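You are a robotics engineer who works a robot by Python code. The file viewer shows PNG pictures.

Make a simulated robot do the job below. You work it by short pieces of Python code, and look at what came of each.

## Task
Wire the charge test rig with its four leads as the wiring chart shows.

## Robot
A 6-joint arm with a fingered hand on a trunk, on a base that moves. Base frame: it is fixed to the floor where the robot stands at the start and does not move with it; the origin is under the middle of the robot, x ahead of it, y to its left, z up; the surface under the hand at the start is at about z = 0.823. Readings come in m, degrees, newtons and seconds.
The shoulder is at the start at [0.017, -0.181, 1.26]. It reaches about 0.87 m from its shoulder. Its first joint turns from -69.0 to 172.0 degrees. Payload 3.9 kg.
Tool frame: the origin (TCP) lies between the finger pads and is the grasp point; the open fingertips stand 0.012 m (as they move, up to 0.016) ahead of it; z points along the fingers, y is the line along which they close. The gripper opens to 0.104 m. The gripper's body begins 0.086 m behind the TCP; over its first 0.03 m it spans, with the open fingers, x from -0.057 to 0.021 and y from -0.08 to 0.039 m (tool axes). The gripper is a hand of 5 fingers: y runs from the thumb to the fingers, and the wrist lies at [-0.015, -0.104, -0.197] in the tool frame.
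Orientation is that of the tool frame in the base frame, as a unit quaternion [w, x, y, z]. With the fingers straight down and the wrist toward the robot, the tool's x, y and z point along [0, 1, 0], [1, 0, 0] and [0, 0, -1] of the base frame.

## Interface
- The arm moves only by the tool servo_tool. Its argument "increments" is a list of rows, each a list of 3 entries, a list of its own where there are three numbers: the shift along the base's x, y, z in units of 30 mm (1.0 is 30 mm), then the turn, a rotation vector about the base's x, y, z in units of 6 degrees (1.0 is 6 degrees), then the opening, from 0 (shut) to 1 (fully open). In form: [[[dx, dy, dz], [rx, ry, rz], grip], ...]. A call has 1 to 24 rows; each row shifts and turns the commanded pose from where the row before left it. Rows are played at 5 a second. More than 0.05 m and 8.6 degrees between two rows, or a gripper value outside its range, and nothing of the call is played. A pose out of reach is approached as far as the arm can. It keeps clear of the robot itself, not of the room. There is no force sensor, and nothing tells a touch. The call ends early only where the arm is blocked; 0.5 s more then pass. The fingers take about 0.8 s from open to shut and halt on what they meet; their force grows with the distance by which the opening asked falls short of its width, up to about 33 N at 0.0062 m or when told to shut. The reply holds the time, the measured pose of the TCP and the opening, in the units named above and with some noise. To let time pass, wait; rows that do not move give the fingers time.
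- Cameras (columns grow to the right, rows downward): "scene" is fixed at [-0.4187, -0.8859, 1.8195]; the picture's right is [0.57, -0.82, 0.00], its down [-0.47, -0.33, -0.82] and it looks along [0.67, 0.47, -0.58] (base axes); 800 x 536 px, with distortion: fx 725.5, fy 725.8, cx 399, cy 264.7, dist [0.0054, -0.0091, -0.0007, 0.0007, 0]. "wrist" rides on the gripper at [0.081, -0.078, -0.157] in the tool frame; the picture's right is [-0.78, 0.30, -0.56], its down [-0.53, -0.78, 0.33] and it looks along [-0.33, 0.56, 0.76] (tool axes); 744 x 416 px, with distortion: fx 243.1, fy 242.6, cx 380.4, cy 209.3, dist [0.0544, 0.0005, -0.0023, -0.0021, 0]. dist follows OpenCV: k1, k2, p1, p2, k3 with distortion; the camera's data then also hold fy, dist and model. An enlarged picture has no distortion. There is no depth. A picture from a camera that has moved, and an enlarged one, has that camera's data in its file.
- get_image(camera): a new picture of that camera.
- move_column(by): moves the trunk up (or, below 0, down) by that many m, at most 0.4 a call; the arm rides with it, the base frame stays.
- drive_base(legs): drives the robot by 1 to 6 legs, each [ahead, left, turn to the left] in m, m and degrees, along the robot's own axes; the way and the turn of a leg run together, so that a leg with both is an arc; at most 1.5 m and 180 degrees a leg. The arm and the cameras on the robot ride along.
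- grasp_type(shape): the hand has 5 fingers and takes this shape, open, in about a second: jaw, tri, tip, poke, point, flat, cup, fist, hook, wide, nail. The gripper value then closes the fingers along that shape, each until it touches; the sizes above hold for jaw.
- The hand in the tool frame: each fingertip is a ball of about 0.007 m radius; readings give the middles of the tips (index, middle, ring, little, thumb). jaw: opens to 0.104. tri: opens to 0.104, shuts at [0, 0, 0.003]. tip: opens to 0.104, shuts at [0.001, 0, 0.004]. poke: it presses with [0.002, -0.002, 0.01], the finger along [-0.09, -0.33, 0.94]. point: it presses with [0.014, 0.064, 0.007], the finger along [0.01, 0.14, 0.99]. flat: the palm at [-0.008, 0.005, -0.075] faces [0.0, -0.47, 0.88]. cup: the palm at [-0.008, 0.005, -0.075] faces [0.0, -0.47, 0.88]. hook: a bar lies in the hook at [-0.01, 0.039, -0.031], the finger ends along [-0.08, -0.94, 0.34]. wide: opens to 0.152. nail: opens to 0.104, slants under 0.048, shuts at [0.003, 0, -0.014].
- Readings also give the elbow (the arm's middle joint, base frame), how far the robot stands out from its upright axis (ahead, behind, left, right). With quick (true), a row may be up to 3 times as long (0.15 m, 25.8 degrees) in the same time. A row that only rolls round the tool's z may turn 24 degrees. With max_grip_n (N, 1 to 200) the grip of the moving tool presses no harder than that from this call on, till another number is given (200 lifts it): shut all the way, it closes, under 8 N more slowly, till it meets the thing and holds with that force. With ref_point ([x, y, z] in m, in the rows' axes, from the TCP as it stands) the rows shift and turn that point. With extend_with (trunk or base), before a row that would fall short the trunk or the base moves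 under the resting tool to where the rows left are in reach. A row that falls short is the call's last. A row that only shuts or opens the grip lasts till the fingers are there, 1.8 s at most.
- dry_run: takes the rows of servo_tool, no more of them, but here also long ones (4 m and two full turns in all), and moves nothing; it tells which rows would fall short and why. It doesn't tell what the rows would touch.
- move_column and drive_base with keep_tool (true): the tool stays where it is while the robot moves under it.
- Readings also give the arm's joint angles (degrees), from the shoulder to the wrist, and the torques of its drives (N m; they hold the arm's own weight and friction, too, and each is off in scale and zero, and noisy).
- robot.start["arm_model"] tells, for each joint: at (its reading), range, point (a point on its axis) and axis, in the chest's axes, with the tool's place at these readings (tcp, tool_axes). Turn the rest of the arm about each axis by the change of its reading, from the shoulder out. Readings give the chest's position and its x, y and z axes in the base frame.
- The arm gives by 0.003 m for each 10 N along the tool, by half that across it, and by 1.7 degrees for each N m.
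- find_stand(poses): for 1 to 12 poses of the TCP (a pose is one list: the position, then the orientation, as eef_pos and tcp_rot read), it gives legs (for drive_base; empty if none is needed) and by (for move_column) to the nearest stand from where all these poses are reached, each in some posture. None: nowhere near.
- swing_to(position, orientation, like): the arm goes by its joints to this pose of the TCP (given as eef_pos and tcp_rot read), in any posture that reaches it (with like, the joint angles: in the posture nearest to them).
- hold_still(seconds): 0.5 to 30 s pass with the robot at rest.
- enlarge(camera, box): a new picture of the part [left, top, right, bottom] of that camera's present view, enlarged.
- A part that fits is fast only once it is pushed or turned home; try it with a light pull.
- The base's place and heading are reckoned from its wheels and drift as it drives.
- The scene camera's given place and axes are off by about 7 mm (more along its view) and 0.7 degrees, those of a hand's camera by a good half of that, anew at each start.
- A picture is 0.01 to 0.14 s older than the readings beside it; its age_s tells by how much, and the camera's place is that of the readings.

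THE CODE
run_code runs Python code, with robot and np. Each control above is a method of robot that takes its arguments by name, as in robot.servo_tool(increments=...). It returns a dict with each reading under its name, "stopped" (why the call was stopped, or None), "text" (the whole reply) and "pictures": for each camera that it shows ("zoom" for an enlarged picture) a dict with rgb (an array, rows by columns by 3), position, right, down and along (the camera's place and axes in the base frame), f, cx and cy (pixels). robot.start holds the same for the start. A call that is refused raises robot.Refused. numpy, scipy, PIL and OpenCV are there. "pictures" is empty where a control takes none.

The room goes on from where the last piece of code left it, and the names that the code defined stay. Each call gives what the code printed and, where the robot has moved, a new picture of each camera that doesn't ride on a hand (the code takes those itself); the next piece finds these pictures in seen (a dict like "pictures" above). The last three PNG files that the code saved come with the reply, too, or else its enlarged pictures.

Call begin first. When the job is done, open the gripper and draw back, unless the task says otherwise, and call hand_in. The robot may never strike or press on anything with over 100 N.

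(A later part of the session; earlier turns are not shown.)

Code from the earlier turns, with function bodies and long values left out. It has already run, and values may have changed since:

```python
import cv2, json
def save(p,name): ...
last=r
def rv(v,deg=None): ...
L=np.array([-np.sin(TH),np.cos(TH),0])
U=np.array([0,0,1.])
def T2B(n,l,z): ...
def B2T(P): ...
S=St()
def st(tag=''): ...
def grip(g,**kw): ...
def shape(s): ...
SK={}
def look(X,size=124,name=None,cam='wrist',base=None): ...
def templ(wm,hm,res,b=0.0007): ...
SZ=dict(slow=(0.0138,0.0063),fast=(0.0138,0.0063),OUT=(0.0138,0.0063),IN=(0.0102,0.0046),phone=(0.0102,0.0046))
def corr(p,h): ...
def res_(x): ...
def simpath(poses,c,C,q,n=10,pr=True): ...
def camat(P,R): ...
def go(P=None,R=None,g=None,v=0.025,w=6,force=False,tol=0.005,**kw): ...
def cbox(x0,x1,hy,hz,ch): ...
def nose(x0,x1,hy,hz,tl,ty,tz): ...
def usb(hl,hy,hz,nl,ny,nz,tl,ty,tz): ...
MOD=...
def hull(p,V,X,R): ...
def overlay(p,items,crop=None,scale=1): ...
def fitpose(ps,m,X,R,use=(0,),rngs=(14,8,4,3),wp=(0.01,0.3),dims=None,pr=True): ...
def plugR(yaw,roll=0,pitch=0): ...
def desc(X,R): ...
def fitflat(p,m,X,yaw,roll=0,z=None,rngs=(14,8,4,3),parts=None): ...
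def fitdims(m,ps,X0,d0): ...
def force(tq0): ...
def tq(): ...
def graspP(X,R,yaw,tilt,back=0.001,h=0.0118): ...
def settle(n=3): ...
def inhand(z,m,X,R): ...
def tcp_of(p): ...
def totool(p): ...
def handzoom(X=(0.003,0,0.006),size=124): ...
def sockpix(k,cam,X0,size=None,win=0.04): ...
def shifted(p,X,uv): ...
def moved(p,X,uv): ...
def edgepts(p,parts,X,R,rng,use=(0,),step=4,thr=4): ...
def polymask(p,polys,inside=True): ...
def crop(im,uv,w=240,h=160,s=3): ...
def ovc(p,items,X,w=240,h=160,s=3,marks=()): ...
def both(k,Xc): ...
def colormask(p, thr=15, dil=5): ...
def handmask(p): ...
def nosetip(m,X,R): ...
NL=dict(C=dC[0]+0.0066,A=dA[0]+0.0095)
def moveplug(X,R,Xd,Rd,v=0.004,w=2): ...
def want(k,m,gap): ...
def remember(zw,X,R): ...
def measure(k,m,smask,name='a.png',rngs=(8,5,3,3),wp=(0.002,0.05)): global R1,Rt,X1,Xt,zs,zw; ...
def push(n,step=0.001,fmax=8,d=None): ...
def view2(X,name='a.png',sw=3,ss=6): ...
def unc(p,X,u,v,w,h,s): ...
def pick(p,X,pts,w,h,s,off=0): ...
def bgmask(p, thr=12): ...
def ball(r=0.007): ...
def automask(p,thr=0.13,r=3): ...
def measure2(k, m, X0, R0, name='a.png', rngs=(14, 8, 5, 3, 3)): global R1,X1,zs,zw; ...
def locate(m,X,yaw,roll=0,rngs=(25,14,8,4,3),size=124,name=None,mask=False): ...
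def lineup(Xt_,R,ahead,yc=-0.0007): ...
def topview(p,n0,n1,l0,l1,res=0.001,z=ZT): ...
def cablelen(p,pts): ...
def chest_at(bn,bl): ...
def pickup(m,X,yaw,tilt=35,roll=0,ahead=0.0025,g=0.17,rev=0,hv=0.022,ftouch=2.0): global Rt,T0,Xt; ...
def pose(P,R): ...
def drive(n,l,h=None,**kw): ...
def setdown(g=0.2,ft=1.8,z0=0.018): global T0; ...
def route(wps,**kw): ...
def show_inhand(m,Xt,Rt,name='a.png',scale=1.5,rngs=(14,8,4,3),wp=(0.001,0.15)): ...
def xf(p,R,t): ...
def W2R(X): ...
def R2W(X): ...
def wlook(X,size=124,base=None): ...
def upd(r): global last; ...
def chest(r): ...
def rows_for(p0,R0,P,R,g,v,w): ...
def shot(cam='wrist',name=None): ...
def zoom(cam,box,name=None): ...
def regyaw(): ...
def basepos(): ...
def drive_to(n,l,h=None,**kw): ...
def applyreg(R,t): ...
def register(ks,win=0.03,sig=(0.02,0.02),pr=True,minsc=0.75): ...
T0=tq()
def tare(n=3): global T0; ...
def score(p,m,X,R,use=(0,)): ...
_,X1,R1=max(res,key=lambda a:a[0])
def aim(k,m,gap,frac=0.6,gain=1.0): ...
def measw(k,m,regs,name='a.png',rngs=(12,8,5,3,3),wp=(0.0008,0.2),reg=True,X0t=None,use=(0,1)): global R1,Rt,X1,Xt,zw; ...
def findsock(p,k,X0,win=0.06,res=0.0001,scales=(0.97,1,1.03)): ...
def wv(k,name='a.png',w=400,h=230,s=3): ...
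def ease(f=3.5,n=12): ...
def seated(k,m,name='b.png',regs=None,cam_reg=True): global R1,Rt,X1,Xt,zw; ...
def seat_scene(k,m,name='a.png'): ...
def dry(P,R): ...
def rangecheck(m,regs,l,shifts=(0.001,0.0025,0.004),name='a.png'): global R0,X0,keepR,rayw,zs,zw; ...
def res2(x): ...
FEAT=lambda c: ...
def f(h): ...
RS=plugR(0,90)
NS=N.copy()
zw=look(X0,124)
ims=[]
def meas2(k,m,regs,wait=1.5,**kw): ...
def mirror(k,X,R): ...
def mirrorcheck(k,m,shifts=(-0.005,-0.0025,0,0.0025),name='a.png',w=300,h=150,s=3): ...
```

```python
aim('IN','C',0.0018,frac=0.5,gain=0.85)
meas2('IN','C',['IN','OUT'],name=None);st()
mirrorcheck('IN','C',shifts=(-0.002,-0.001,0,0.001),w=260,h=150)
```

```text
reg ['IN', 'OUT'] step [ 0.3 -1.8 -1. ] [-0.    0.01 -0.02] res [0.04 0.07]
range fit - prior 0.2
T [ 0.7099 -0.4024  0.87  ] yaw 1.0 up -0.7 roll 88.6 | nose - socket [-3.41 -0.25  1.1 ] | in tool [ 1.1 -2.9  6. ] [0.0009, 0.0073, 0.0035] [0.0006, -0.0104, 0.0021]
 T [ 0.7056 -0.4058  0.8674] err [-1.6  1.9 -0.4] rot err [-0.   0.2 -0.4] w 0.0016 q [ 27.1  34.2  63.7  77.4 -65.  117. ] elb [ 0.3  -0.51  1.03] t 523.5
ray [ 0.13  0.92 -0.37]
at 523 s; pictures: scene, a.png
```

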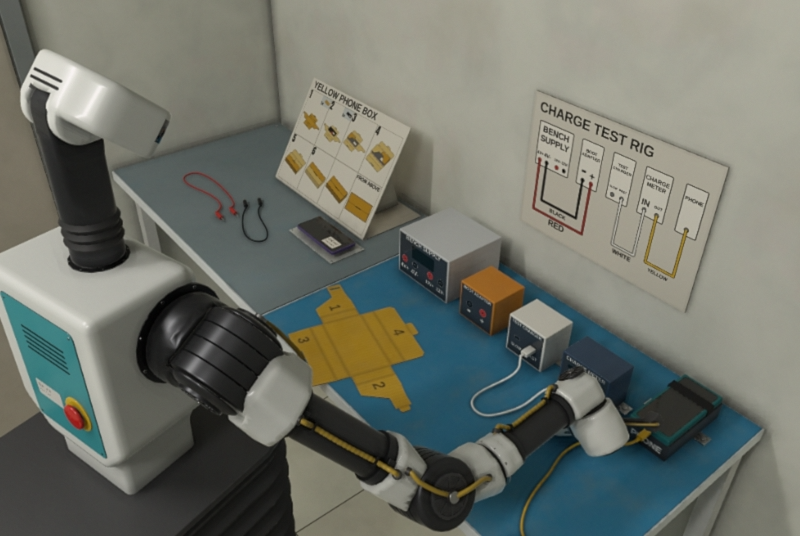

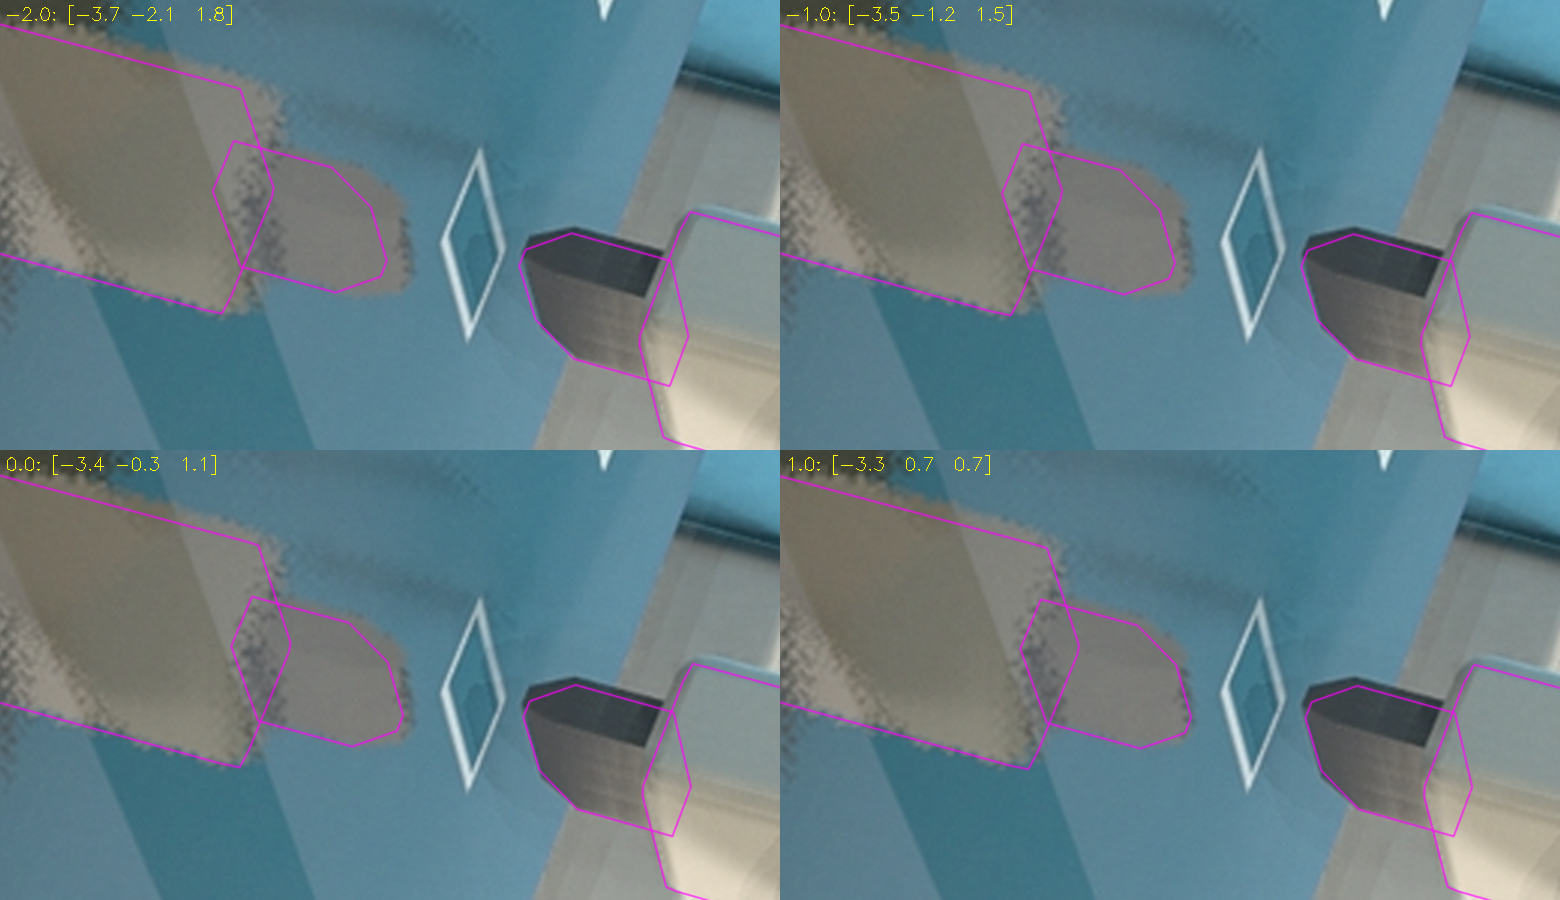

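```python
go(S.cp+NS*0.002-L*0.0003-U*0.0006,v=0.001)
meas2('IN','C',['IN','OUT'],name=None);st()
mirrorcheck('IN','C',shifts=(-0.002,-0.001,0,0.001),w=260,h=150)
```

```text
reg ['IN', 'OUT'] step [0.4 1.2 1.3] [ 0.   -0.01 -0.  ] res [0.12 0.06]
range fit - prior 0.1
T [ 0.7115 -0.4025  0.8682] yaw 1.1 up -0.7 roll 88.1 | nose - socket [-1.89 -0.34 -0.68] | in tool [ 1.2 -2.9  6. ] [0.0009, 0.0073, 0.0035] [0.0006, -0.0104, 0.0021]
 T [ 0.7075 -0.4059  0.8672] err [-2.   0.9 -1.3] rot err [ 0.1  0.2 -0.2] w 0.0018 q [ 27.6  34.   62.7  77.4 -65.1 116.4] elb [ 0.3  -0.5   1.03] t 525.8
ray [ 0.13  0.92 -0.37]
at 526 s; pictures: scene, a.png
```

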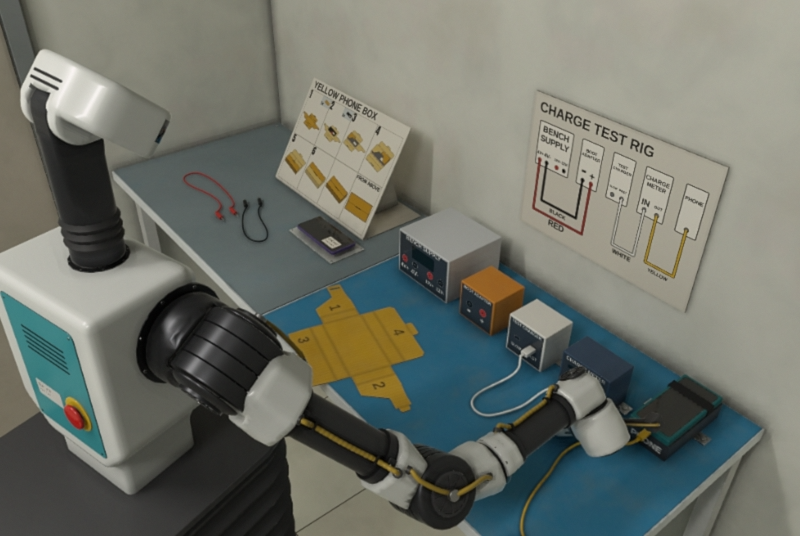

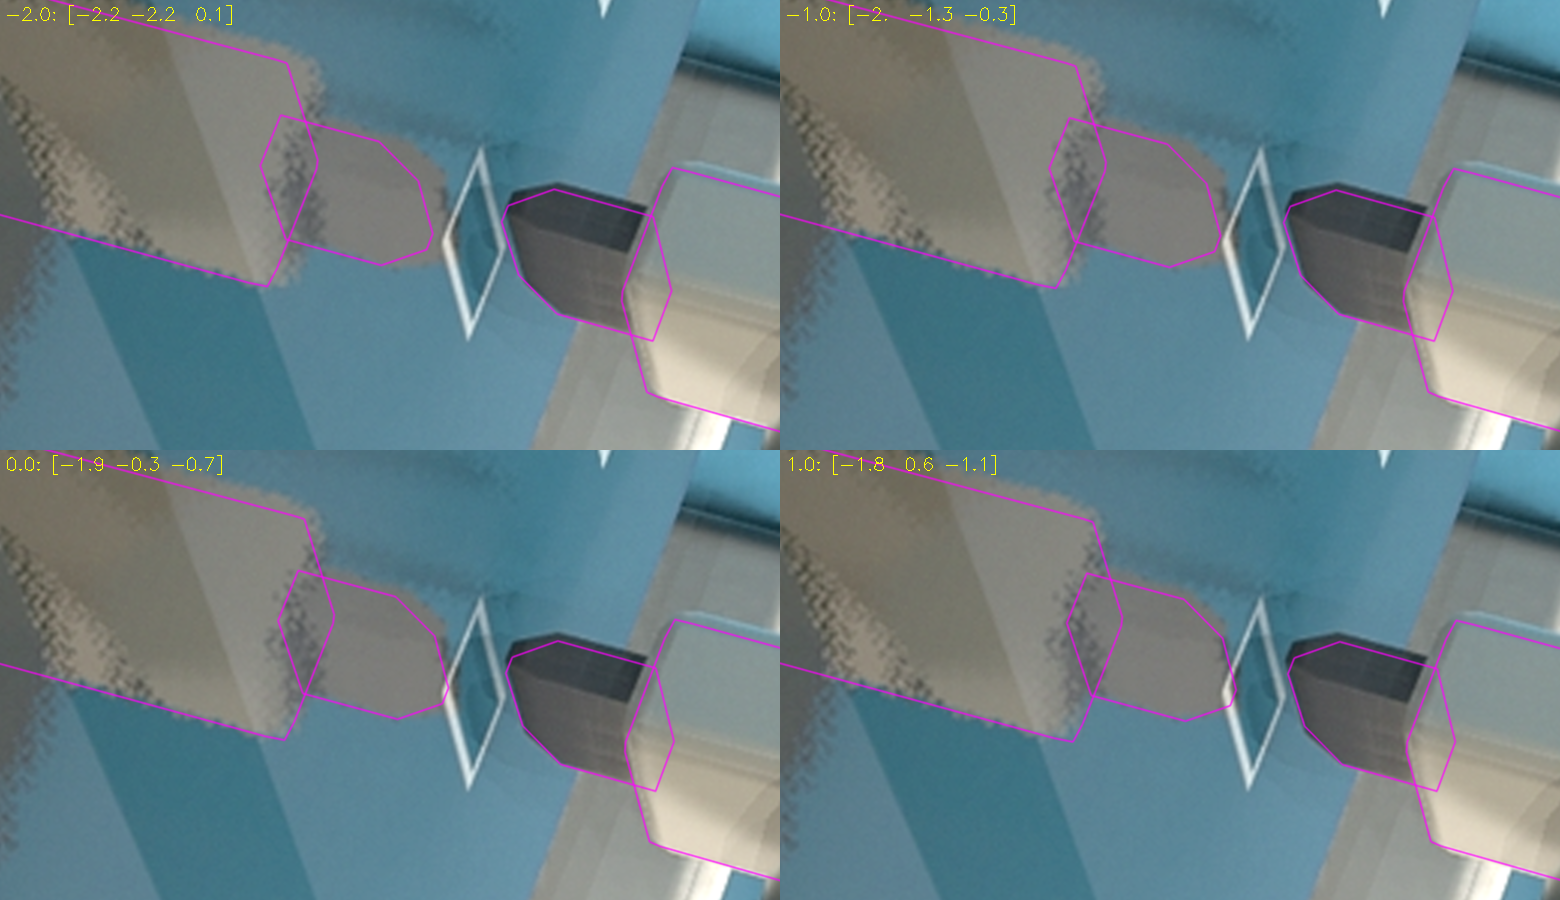

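```python
go(S.cp+NS*0.001+U*0.0005,v=0.001)
meas2('IN','C',['IN','OUT'],name=None,wait=1.0);st()
mirrorcheck('IN','C',shifts=(-0.002,-0.001,0,0.001),w=260,h=150)
```

```text
reg ['IN', 'OUT'] step [-0.5 -0.7 -1.2] [-0.02  0.01 -0.02] res [0.03 0.03]
range fit - prior -0.4
T [ 0.7121 -0.4031  0.8692] yaw 1.8 up 0.0 roll 87.9 | nose - socket [-1.25 -0.71  0.56] | in tool [ 0.9 -3.   5.9] [0.0009, 0.0073, 0.0035] [-0.0003, -0.0114, 0.003]
 T [ 0.7077 -0.4064  0.8657] err [-2.4  1.2 -2. ] rot err [ 0.1  0.2 -0.2] w 0.0018 q [ 27.9  34.   62.3  77.3 -65.2 116.2] elb [ 0.3  -0.5   1.03] t 527.5
ray [ 0.13  0.92 -0.37]
at 527 s; pictures: scene, a.png
```

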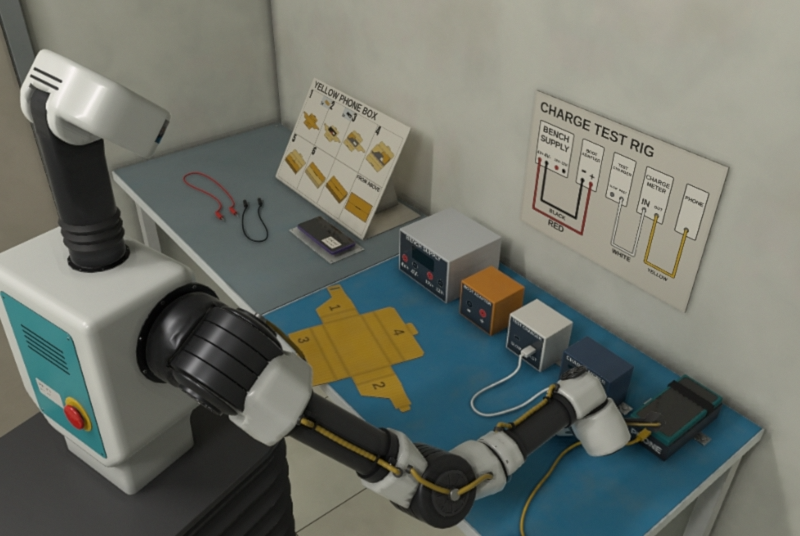

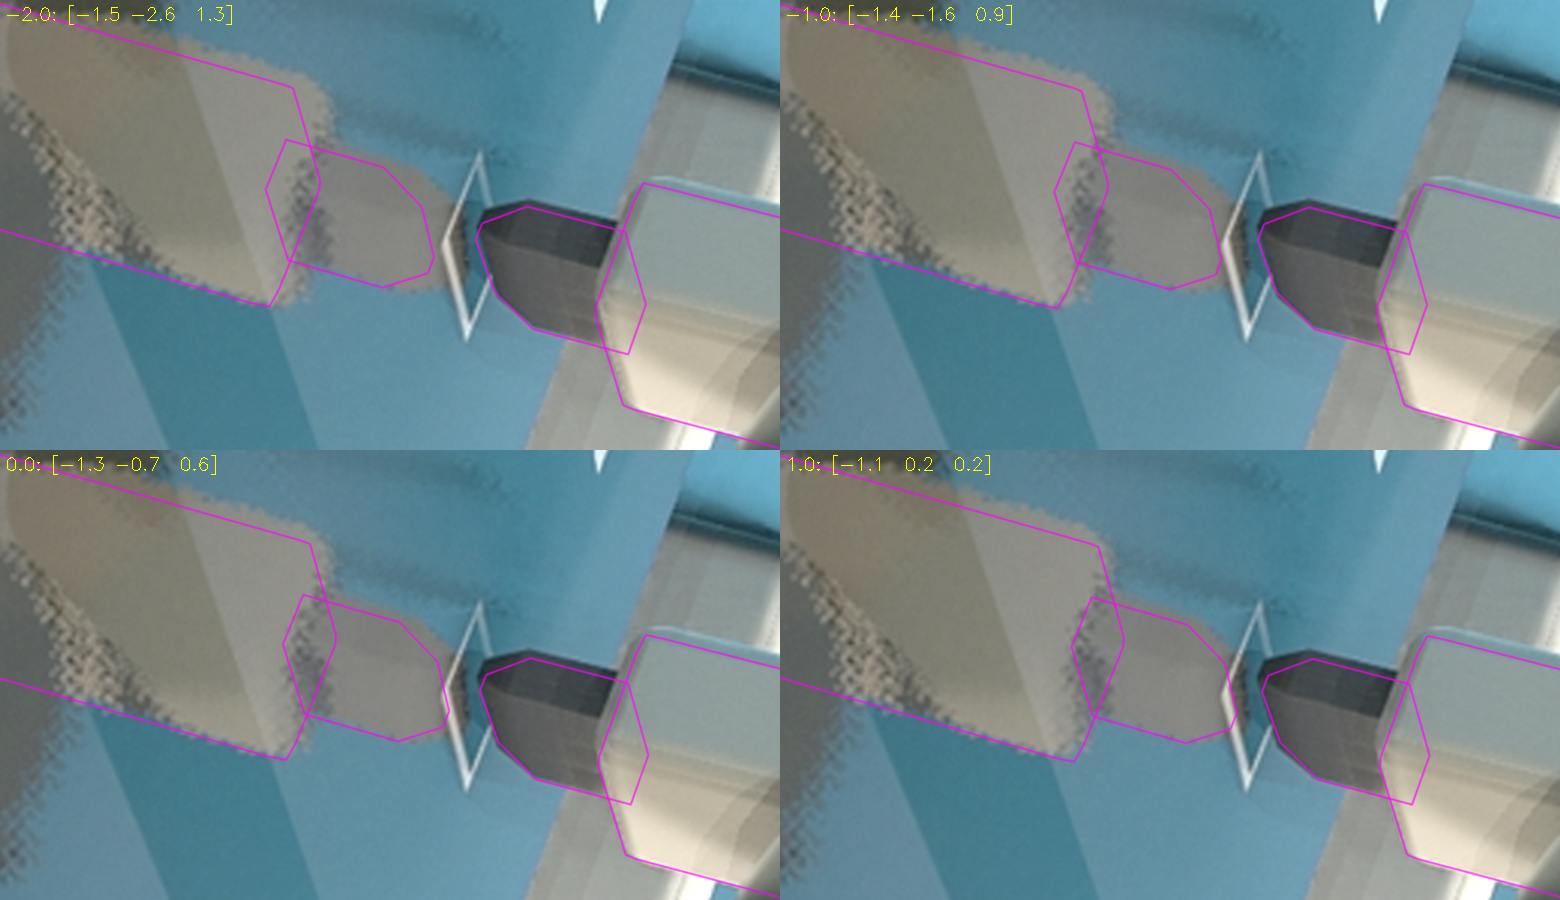

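```python
tare(2)
go(S.cp+NS*0.001-L*0.0004,v=0.001)
push(4,fmax=5)
z_a=wv('IN','a.png',w=400,h=230,s=3);print(last['fingertips'][0],last['fingertips'][4])
```

```text
0 cmd [ 712.1 -408.   867.7] err [-2.5 -0.  -2.2] F [-2.6 -0.5 -0.3]
1 cmd [ 713.1 -408.   867.7] err [-1.6 -0.  -2.6] F [-1.8 -0.8 -1.4]
2 cmd [ 714.1 -408.   867.7] err [-4.1  0.2 -1.6] F [-5.3 -1.5 -0.7]
[0.0036, 0.0065, 0.0041] [0.0, -0.0087, 0.0034]
at 530 s; pictures: scene, a.png
```

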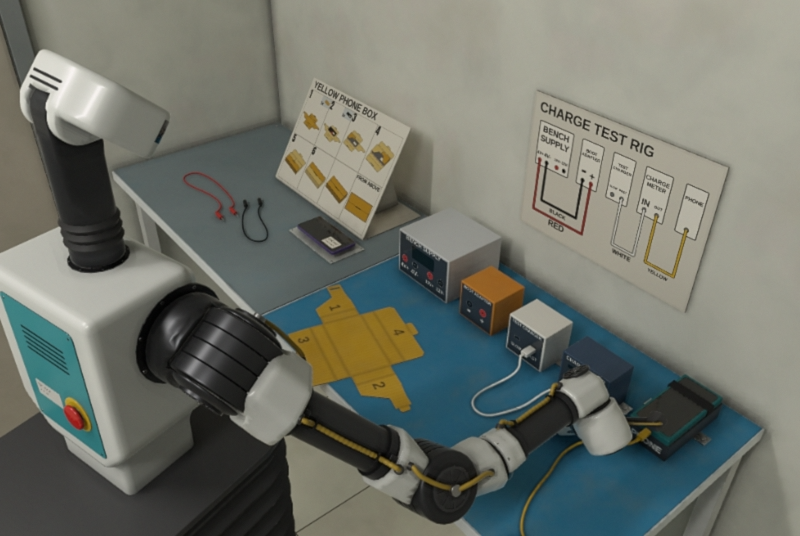

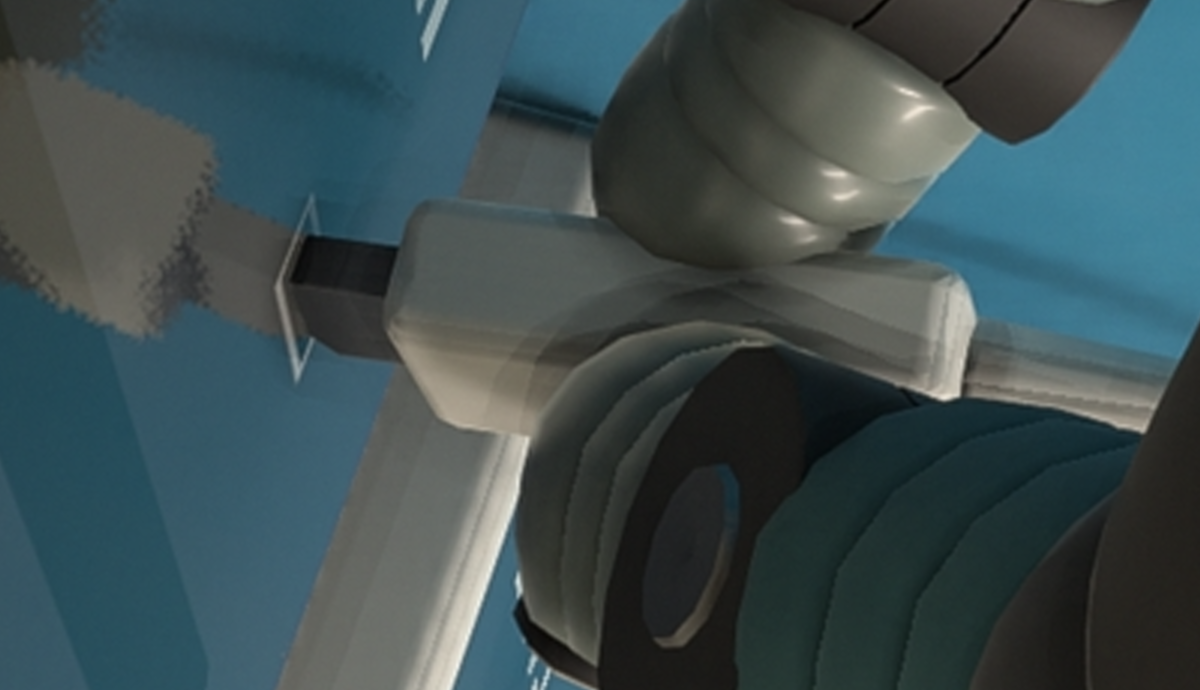

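```python
go(S.cp+U*0.0015,v=0.001,force=True,tol=0.02);upd(robot.hold_still(seconds=1.0));print(force(T0).round(1))
measw('IN','C',['OUT'],reg=False,use=(0,),rngs=(20,12,5,3,3));st()
```

```text
[-2.3 -0.3 -2.9]
range fit - prior 1.6
T [ 0.7144 -0.4038  0.8682] yaw 7.9 up 0.6 roll 83.8 | nose - socket [ 0.82  0.69 -0.24] | in tool [ 0.3 -1.7  5. ] [0.0036, 0.0065, 0.0041] [0.001, -0.0093, 0.0025]
 T [ 0.711  -0.4074  0.8674] err [-3.   0.6 -1.8] rot err [-0.1  0.4 -0.2] w 0.0017 q [ 29.2  33.7  60.8  76.9 -65.7 115.7] elb [ 0.31 -0.5   1.03] t 532.0
at 532 s; pictures: scene, a.png
```

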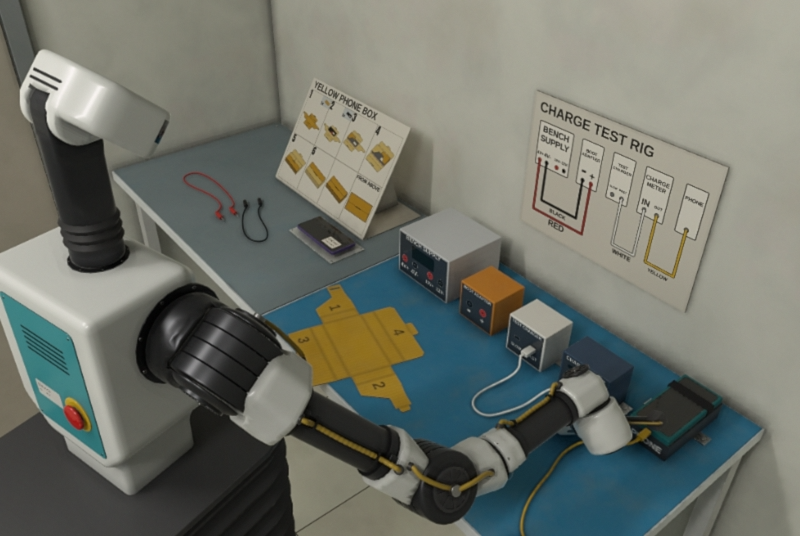

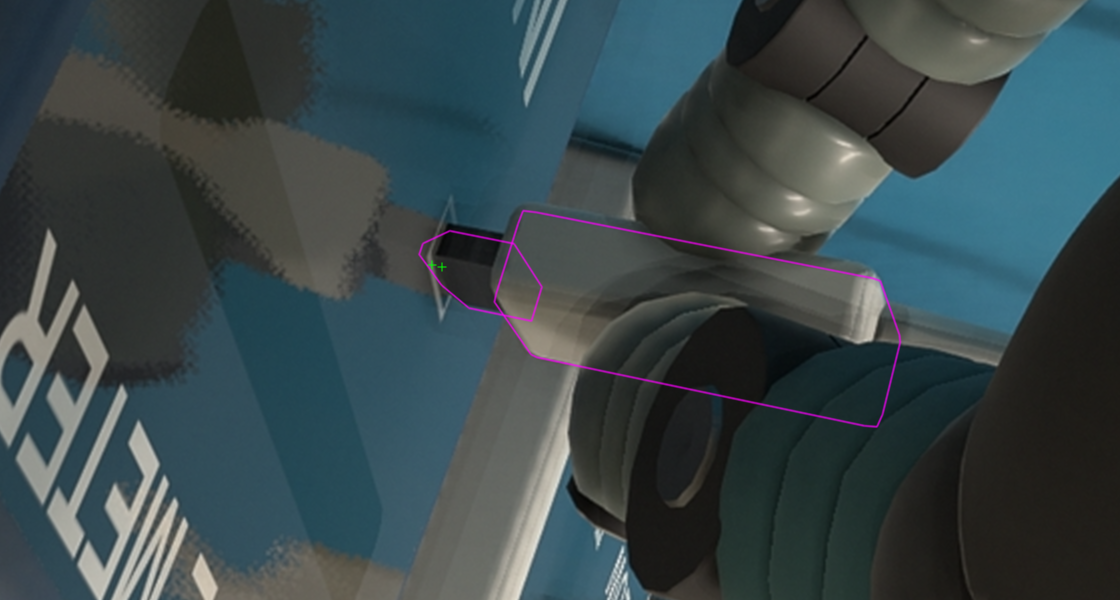

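```python
go(S.cp+L*0.002+NS*0.0005,v=0.001,force=True,tol=0.02);print(force(T0).round(1))
push(3,fmax=7)
measw('IN','C',['OUT'],reg=False,use=(0,),rngs=(20,12,5,3,3));st()
```

```text
[-3.  -1.  -2.6]
0 cmd [ 715.6 -406.   869.2] err [-4.1 -1.  -2.7] F [-8.2 -2.8 -1.4]
range fit - prior 0.8
T [ 0.7145 -0.4035  0.8683] yaw 7.3 up -0.1 roll 83.9 | nose - socket [ 1.05  0.78 -0.39] | in tool [ 0.2 -1.7  4.9] [0.0036, 0.0065, 0.0041] [0.001, -0.0093, 0.0025]
 T [ 0.7115 -0.407   0.8665] err [-4.1 -1.  -2.7] rot err [-0.1  0.3 -0.1] w 0.0017 q [ 29.4  33.6  60.5  76.8 -65.8 115.6] elb [ 0.31 -0.5   1.03] t 533.1
at 533 s; pictures: scene, a.png
```

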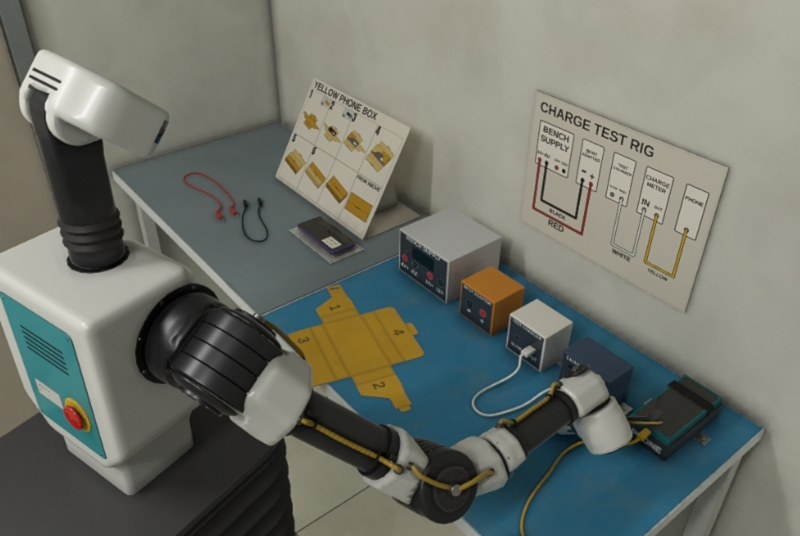

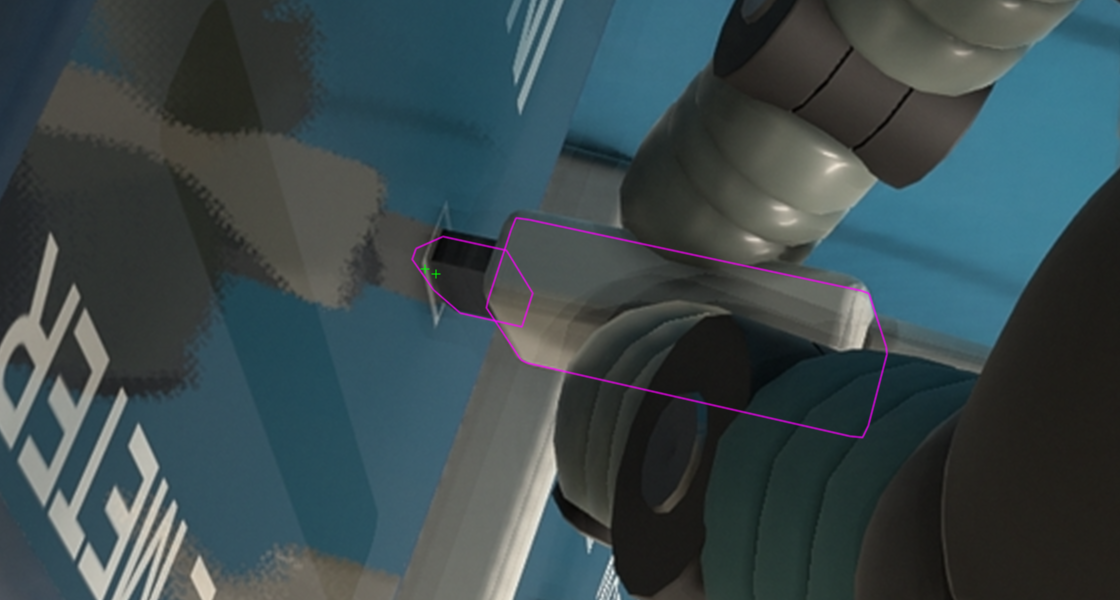

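```python
def turn_about(tip,dyaw=0,droll=0,dpitch=0,shift=(0,0,0)):
    dR=rv(U,dyaw+1e-9)@rv(NS,droll+1e-9)@rv(-L,dpitch+1e-9)
    go(S.cp+(dR-np.eye(3))@(S.p-tip)+T2B(*shift),dR@S.cR,v=0.001,w=1.0,force=True,tol=0.02)
turn_about(SK['IN'],dyaw=-4,droll=3.5,shift=(-0.001,-0.0005,0))
upd(robot.hold_still(seconds=1.0));print(force(T0).round(1))
measw('IN','C',['OUT'],reg=False,use=(0,),rngs=(20,12,5,3,3));st()
```

```text
[-4.1 -1.5  0.7]
range fit - prior 0.5
T [ 0.7143 -0.4019  0.8689] yaw 4.6 up -1.0 roll 89.3 | nose - socket [ 0.91  1.41 -0.09] | in tool [ 0.6 -1.7  5.1] [0.0036, 0.0065, 0.0041] [0.0016, -0.0092, 0.0029]
 T [ 0.71   -0.407   0.8675] err [-4.3 -2.2 -1.3] rot err [-0.5  0.1  0.1] w 0.0023 q [ 26.1  33.8  64.2  78.9 -61.3 119.5] elb [ 0.3  -0.5   1.02] t 535.6
at 536 s; pictures: scene, a.png
```

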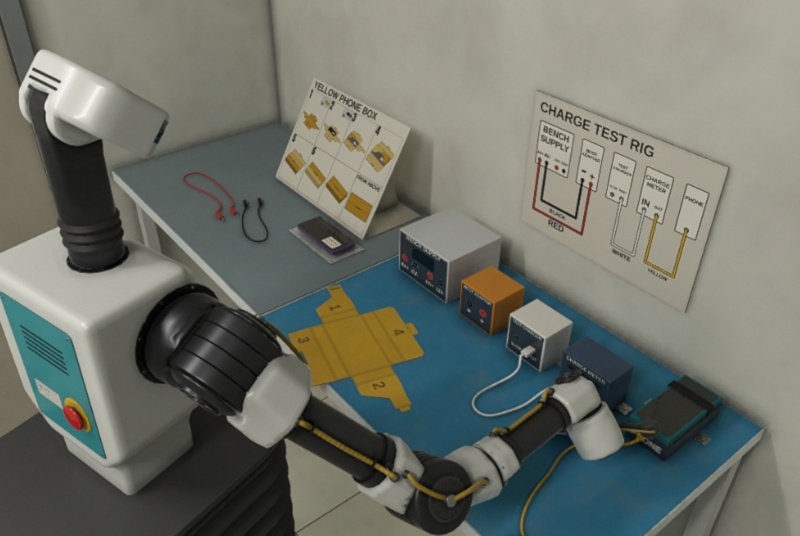

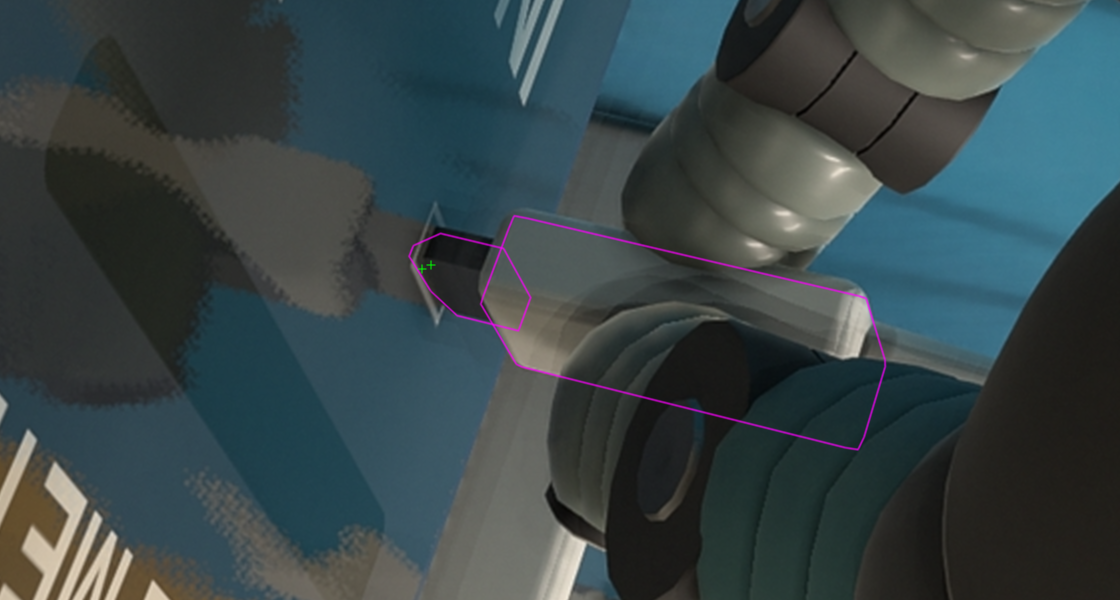

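```python
turn_about(SK['IN'],dyaw=-1.5,shift=(0.001,-0.0005,0))
push(4,fmax=9)
upd(robot.hold_still(seconds=0.7));print(force(T0).round(1))
measw('IN','C',['OUT'],reg=False,use=(0,),rngs=(20,12,5,3,3));st()
```

```text
0 cmd [ 716.1 -404.7  868.9] err [-6.  -1.9 -0.9] F [-9.2 -1.7  2.4]
[-7.  -1.1  1.7]
range fit - prior 0.1
T [ 0.7138 -0.4016  0.869 ] yaw 5.0 up -3.2 roll 91.9 | nose - socket [ 0.34  1.84 -0.81] | in tool [ 0.4 -1.9  5.1] [0.0036, 0.0065, 0.0041] [0.0016, -0.0092, 0.0029]
 T [ 0.7103 -0.4068  0.8678] err [-5.9 -2.1 -1. ] rot err [-0.3  0.2 -0.1] w 0.0023 q [ 25.1  33.7  65.5  78.3 -59.6 121.4] elb [ 0.29 -0.5   1.02] t 537.3
at 537 s; pictures: scene, a.png
```

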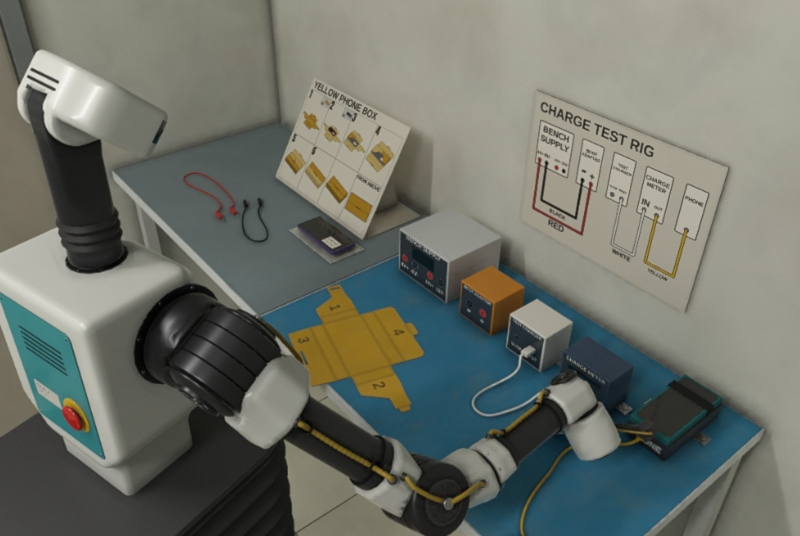

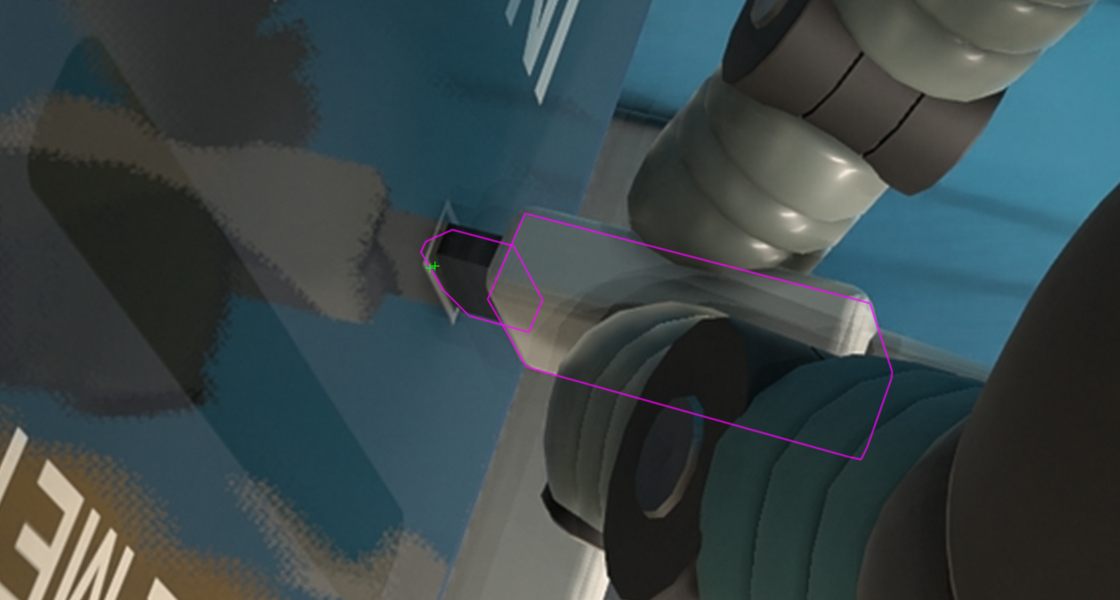

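```python
register(['OUT'],sig=(0.002,0.003),minsc=0.6)
zw=look(SK['IN']-NS*0.01,124);zw['excl']=False
q=dict(zw);q['rgb']=np.clip((zw['rgb']/255.)**0.8*255*1.3,0,255).astype(np.uint8)
Xi=want('IN','C',-0.002)-NS*0.0125 if False else SK['IN']-NS*(0.0125+0.0066-0.002)
Xm,Rm=mirror('IN',Xi,RS)
sq=[SK['IN']+a*L*SZ['IN'][0]/2+b*U*SZ['IN'][1]/2 for a in(-1,1) for b in(-1,1)];print(SZ)
save(ovc(q,[('C',Xi,RS),([MOD['C'][0]],Xm,Rm)],SK['IN']-NS*0.008,w=380,h=200,s=4,marks=sq),'a.png')
save(ovc(q,[],SK['IN']-NS*0.008,w=380,h=200,s=4),'b.png')
```

```text
reg ['OUT'] step [ 1.1 -0.3  0.5] [-0.01 -0.    0.01] res [0.03]
{'slow': (0.0138, 0.0063), 'fast': (0.0138, 0.0063), 'OUT': (0.0138, 0.0063), 'IN': (0.0102, 0.0046), 'phone': (0.0102, 0.0046)}
at 537 s; pictures: a.png, b.png
```

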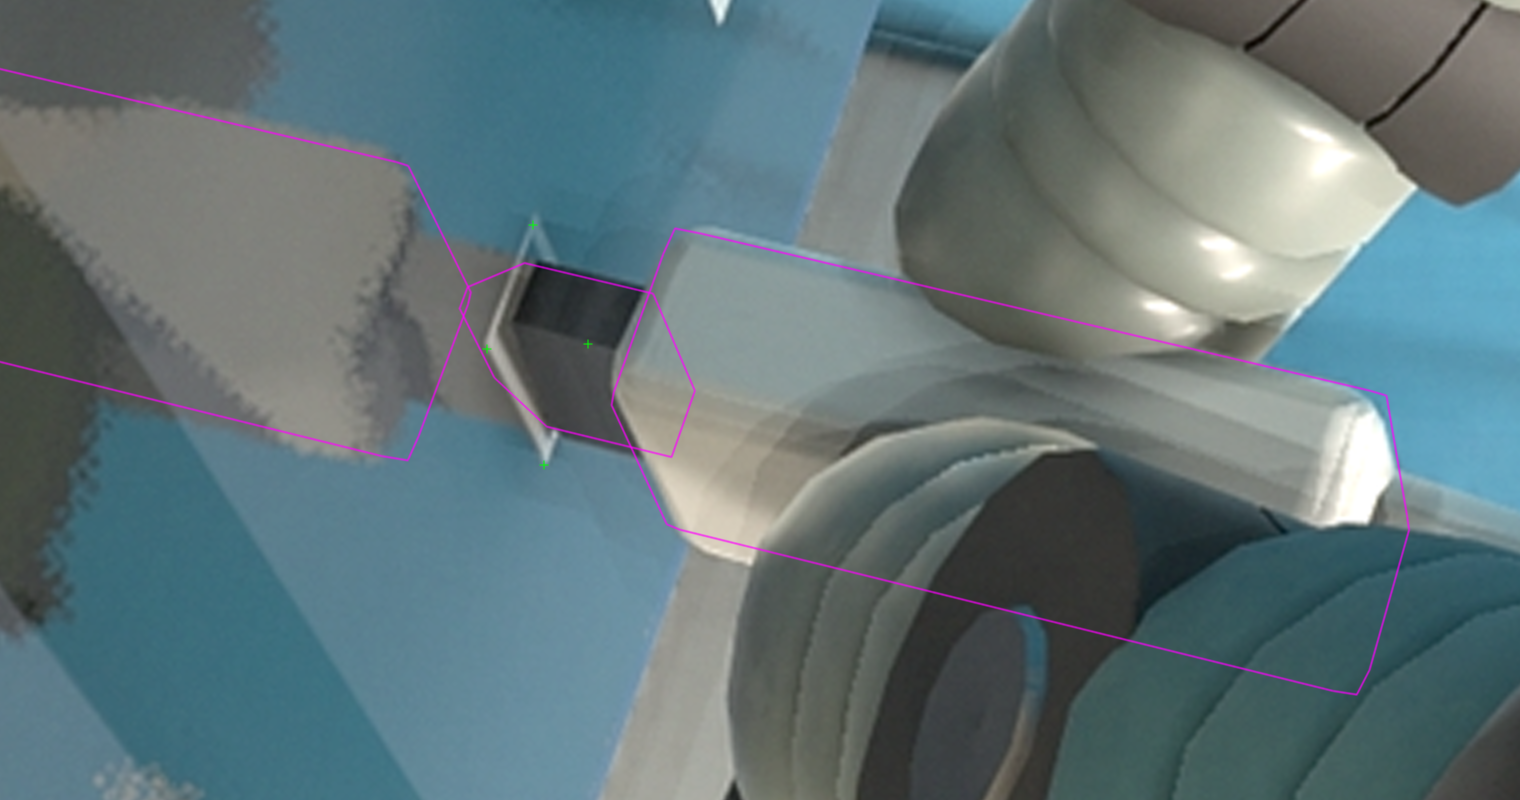

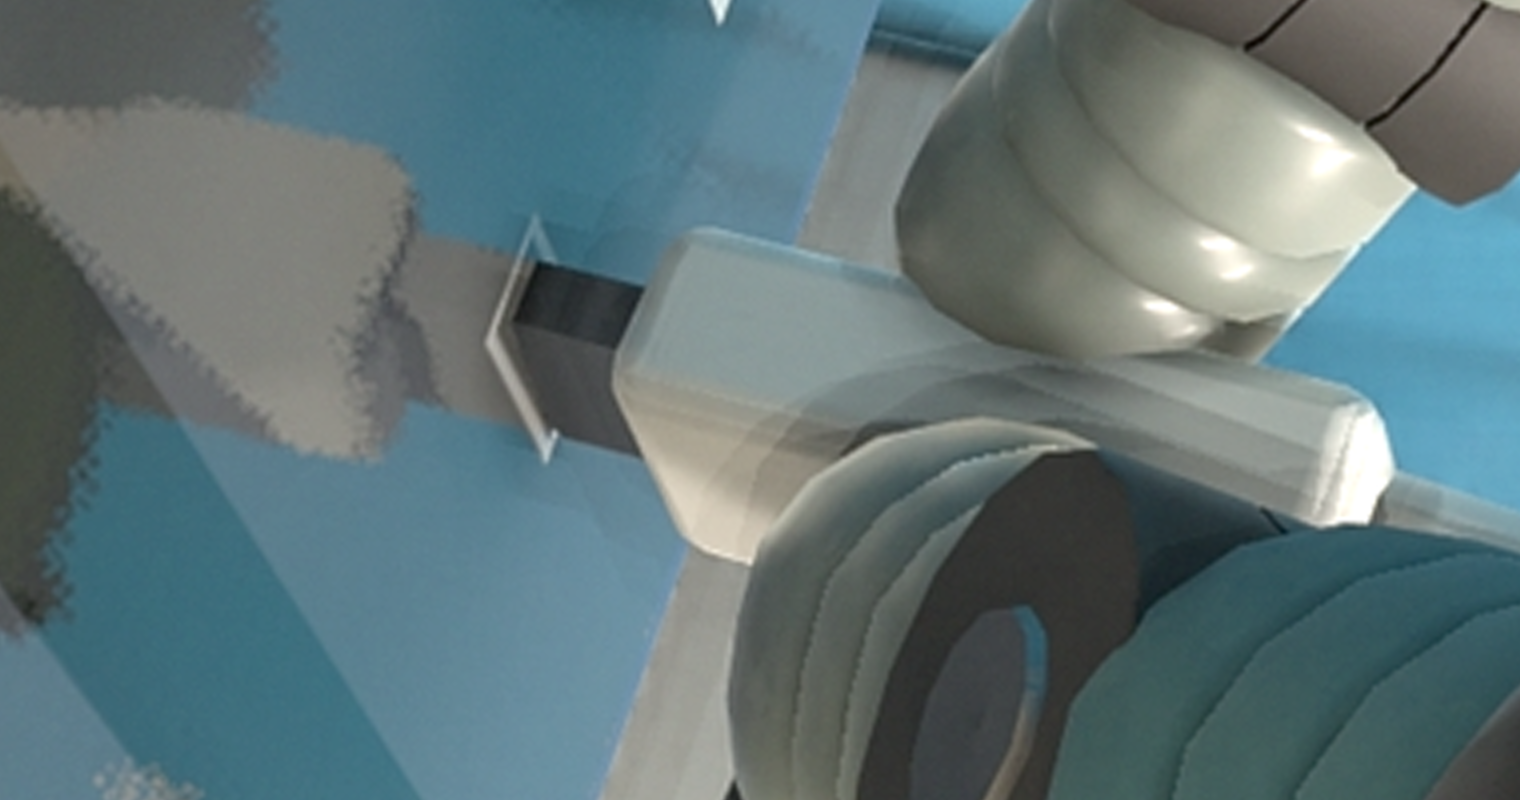

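```python
def ideal(k,m,depth,name='a.png',reg=None,w=380,h=200,s=4):
    global zw
    if reg:register(reg,sig=(0.002,0.003),minsc=0.6)
    zw=look(SK[k]-NS*0.01,124);zw['excl']=False
    q=dict(zw);q['rgb']=np.clip((zw['rgb']/255.)**0.8*255*1.3,0,255).astype(np.uint8)
    Xi=SK[k]-NS*(MOD[m][0][:,0].max()+NL[m]-depth)
    sq=[SK[k]+a*L*SZ[k][0]/2+b*U*SZ[k][1]/2 for a in(-1,1) for b in(-1,1)] if k in SZ else [SK[k]]
    save(ovc(q,[([MOD[m][0]],Xi,RS)],SK[k]-NS*0.008,w=w,h=h,s=s,marks=sq),name)
turn_about(SK['IN'],droll=-2)
grip(0.0,max_grip_n=20)
push(4,fmax=11.5)
upd(robot.hold_still(seconds=0.7));print(force(T0).round(1),last['fingertips'][0],last['fingertips'][4]);st()
ideal('IN','C',0.003,reg=['OUT'])
```

```text
0 cmd [ 718.3 -405.1  869.6] err [-5.7 -0.6 -1.8] F [-8.1 -2.6  1.4]
1 cmd [ 719.3 -405.1  869.6] err [-6.1 -0.8 -0.1] F [-9.6 -3.3  0.3]
2 cmd [ 720.3 -405.1  869.6] err [-6.8 -1.  -0.4] F [-10.6  -3.2   0.4]
3 cmd [ 721.3 -405.1  869.6] err [-7.5 -1.2 -2. ] F [-12.   -2.3   0.5]
[-11.3  -2.5   0.8] [0.001, 0.0059, 0.0039] [0.0017, -0.0089, 0.0024]
 T [ 0.7138 -0.4063  0.8675] err [-7.5 -1.2 -2. ] rot err [ 0.1 -0.1  0.2] w 0.0018 q [ 25.7  33.3  65.3  76.2 -60.  121.3] elb [ 0.29 -0.5   1.02] t 541.1
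reg ['OUT'] step [-0.9  1.2  0.4] [-0.01 -0.   -0.  ] res [0.05]
at 541 s; pictures: scene, a.png
```

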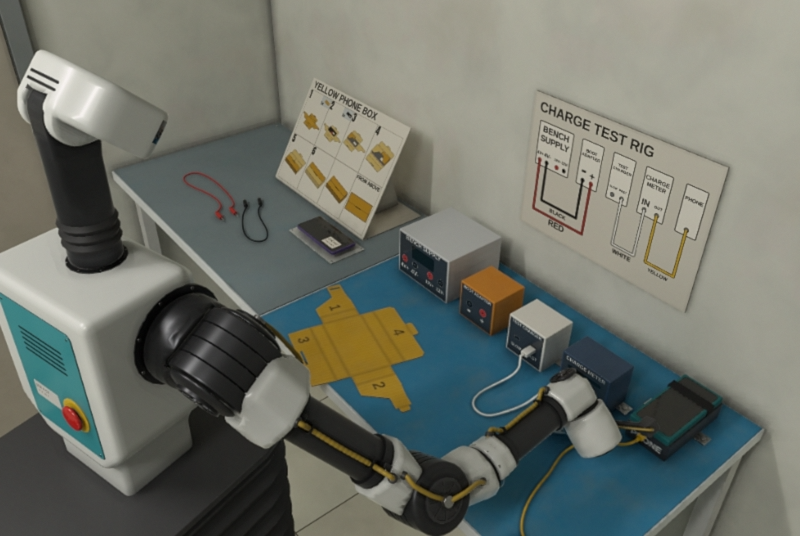

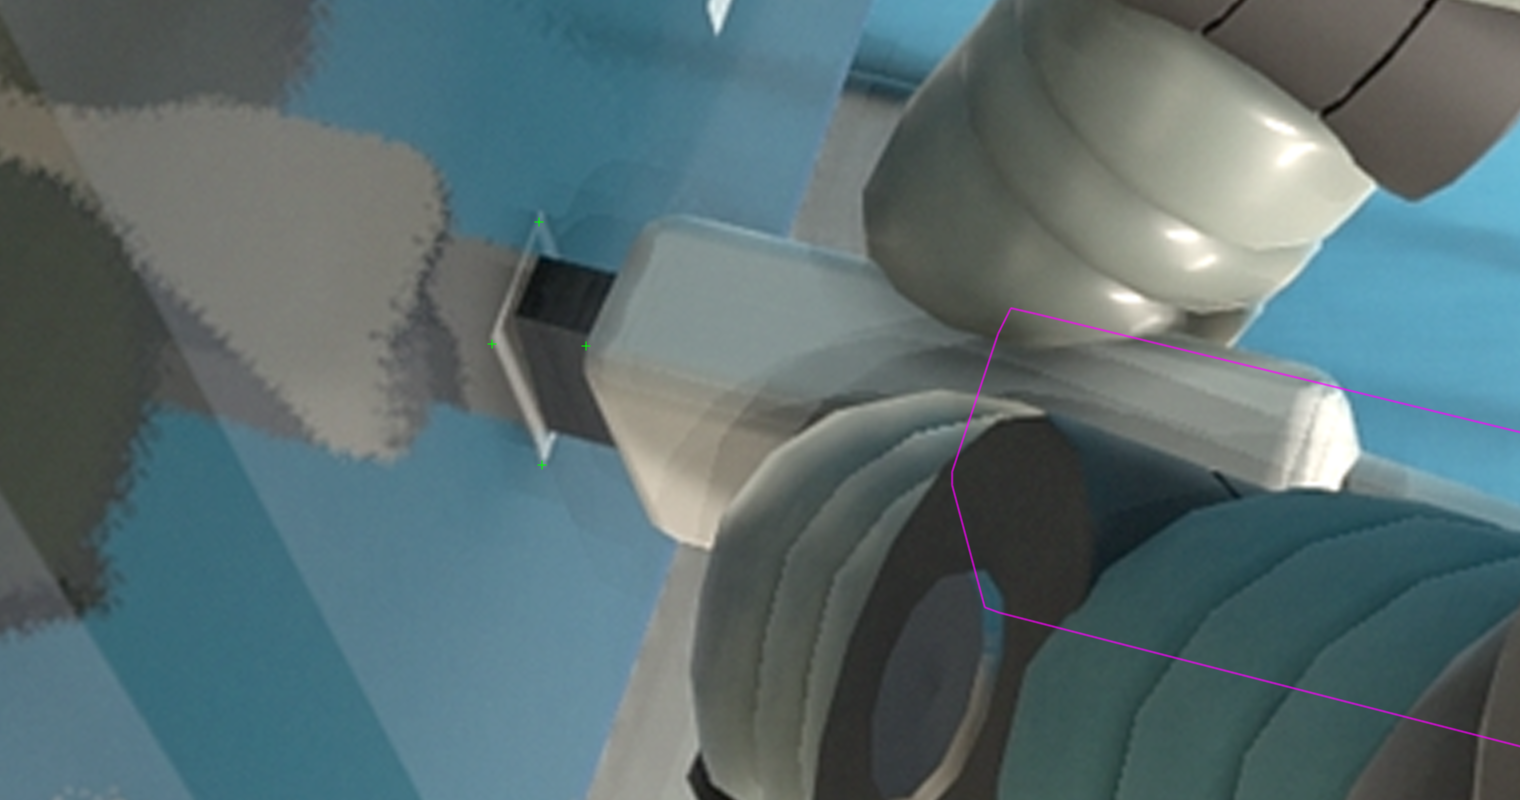

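```python
def ideal(k,m,depth,name='a.png',reg=None,w=380,h=200,s=4):
    global zw
    if reg:register(reg,sig=(0.002,0.003),minsc=0.6)
    zw=look(SK[k]-NS*0.01,124);zw['excl']=False
    q=dict(zw);q['rgb']=np.clip((zw['rgb']/255.)**0.8*255*1.3,0,255).astype(np.uint8)
    Xi=SK[k]-NS*(NL[m]-depth)
    sq=[SK[k]+a*L*SZ[k][0]/2+b*U*SZ[k][1]/2 for a in(-1,1) for b in(-1,1)] if k in SZ else [SK[k]]
    save(ovc(q,[([MOD[m][0]],Xi,RS)],SK[k]-NS*0.008,w=w,h=h,s=s,marks=sq),name)
grip(0.0,max_grip_n=33)
go(S.cp+U*0.0008,force=True,tol=0.02)
push(5,fmax=15.5)
upd(robot.hold_still(seconds=0.7));print(force(T0).round(1),last['fingertips'][0],last['fingertips'][4]);st()
ideal('IN','C',0.005,reg=['OUT'])
```

```text
0 cmd [ 721.4 -403.9  870.8] err [-7.7 -1.8 -3.6] F [-12.2  -3.3   0. ]
1 cmd [ 722.4 -403.9  870.8] err [-6.  -0.9 -2.2] F [-14.5  -3.7  -1.1]
2 cmd [ 723.4 -403.9  870.8] err [-6.8 -0.9 -2.3] F [-14.8  -4.1  -1. ]
3 cmd [ 724.4 -403.9  870.8] err [-9.7 -2.9 -4.3] F [-16.7  -2.6  -0.9]
[-14.1  -2.4  -2.4] [0.0004, 0.0084, 0.004] [-0.001, -0.0067, 0.0028]
 T [ 0.7146 -0.4068  0.8664] err [-9.7 -2.9 -4.3] rot err [-0.1  0.1  0.4] w 0.002 q [ 26.7  33.1  63.9  75.9 -60.5 120.8] elb [ 0.29 -0.5   1.02] t 544.5
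reg ['OUT'] step [-0.7 -0.4 -1. ] [ 0.02  0.01 -0.  ] res [0.03]
at 544 s; pictures: scene, a.png
```

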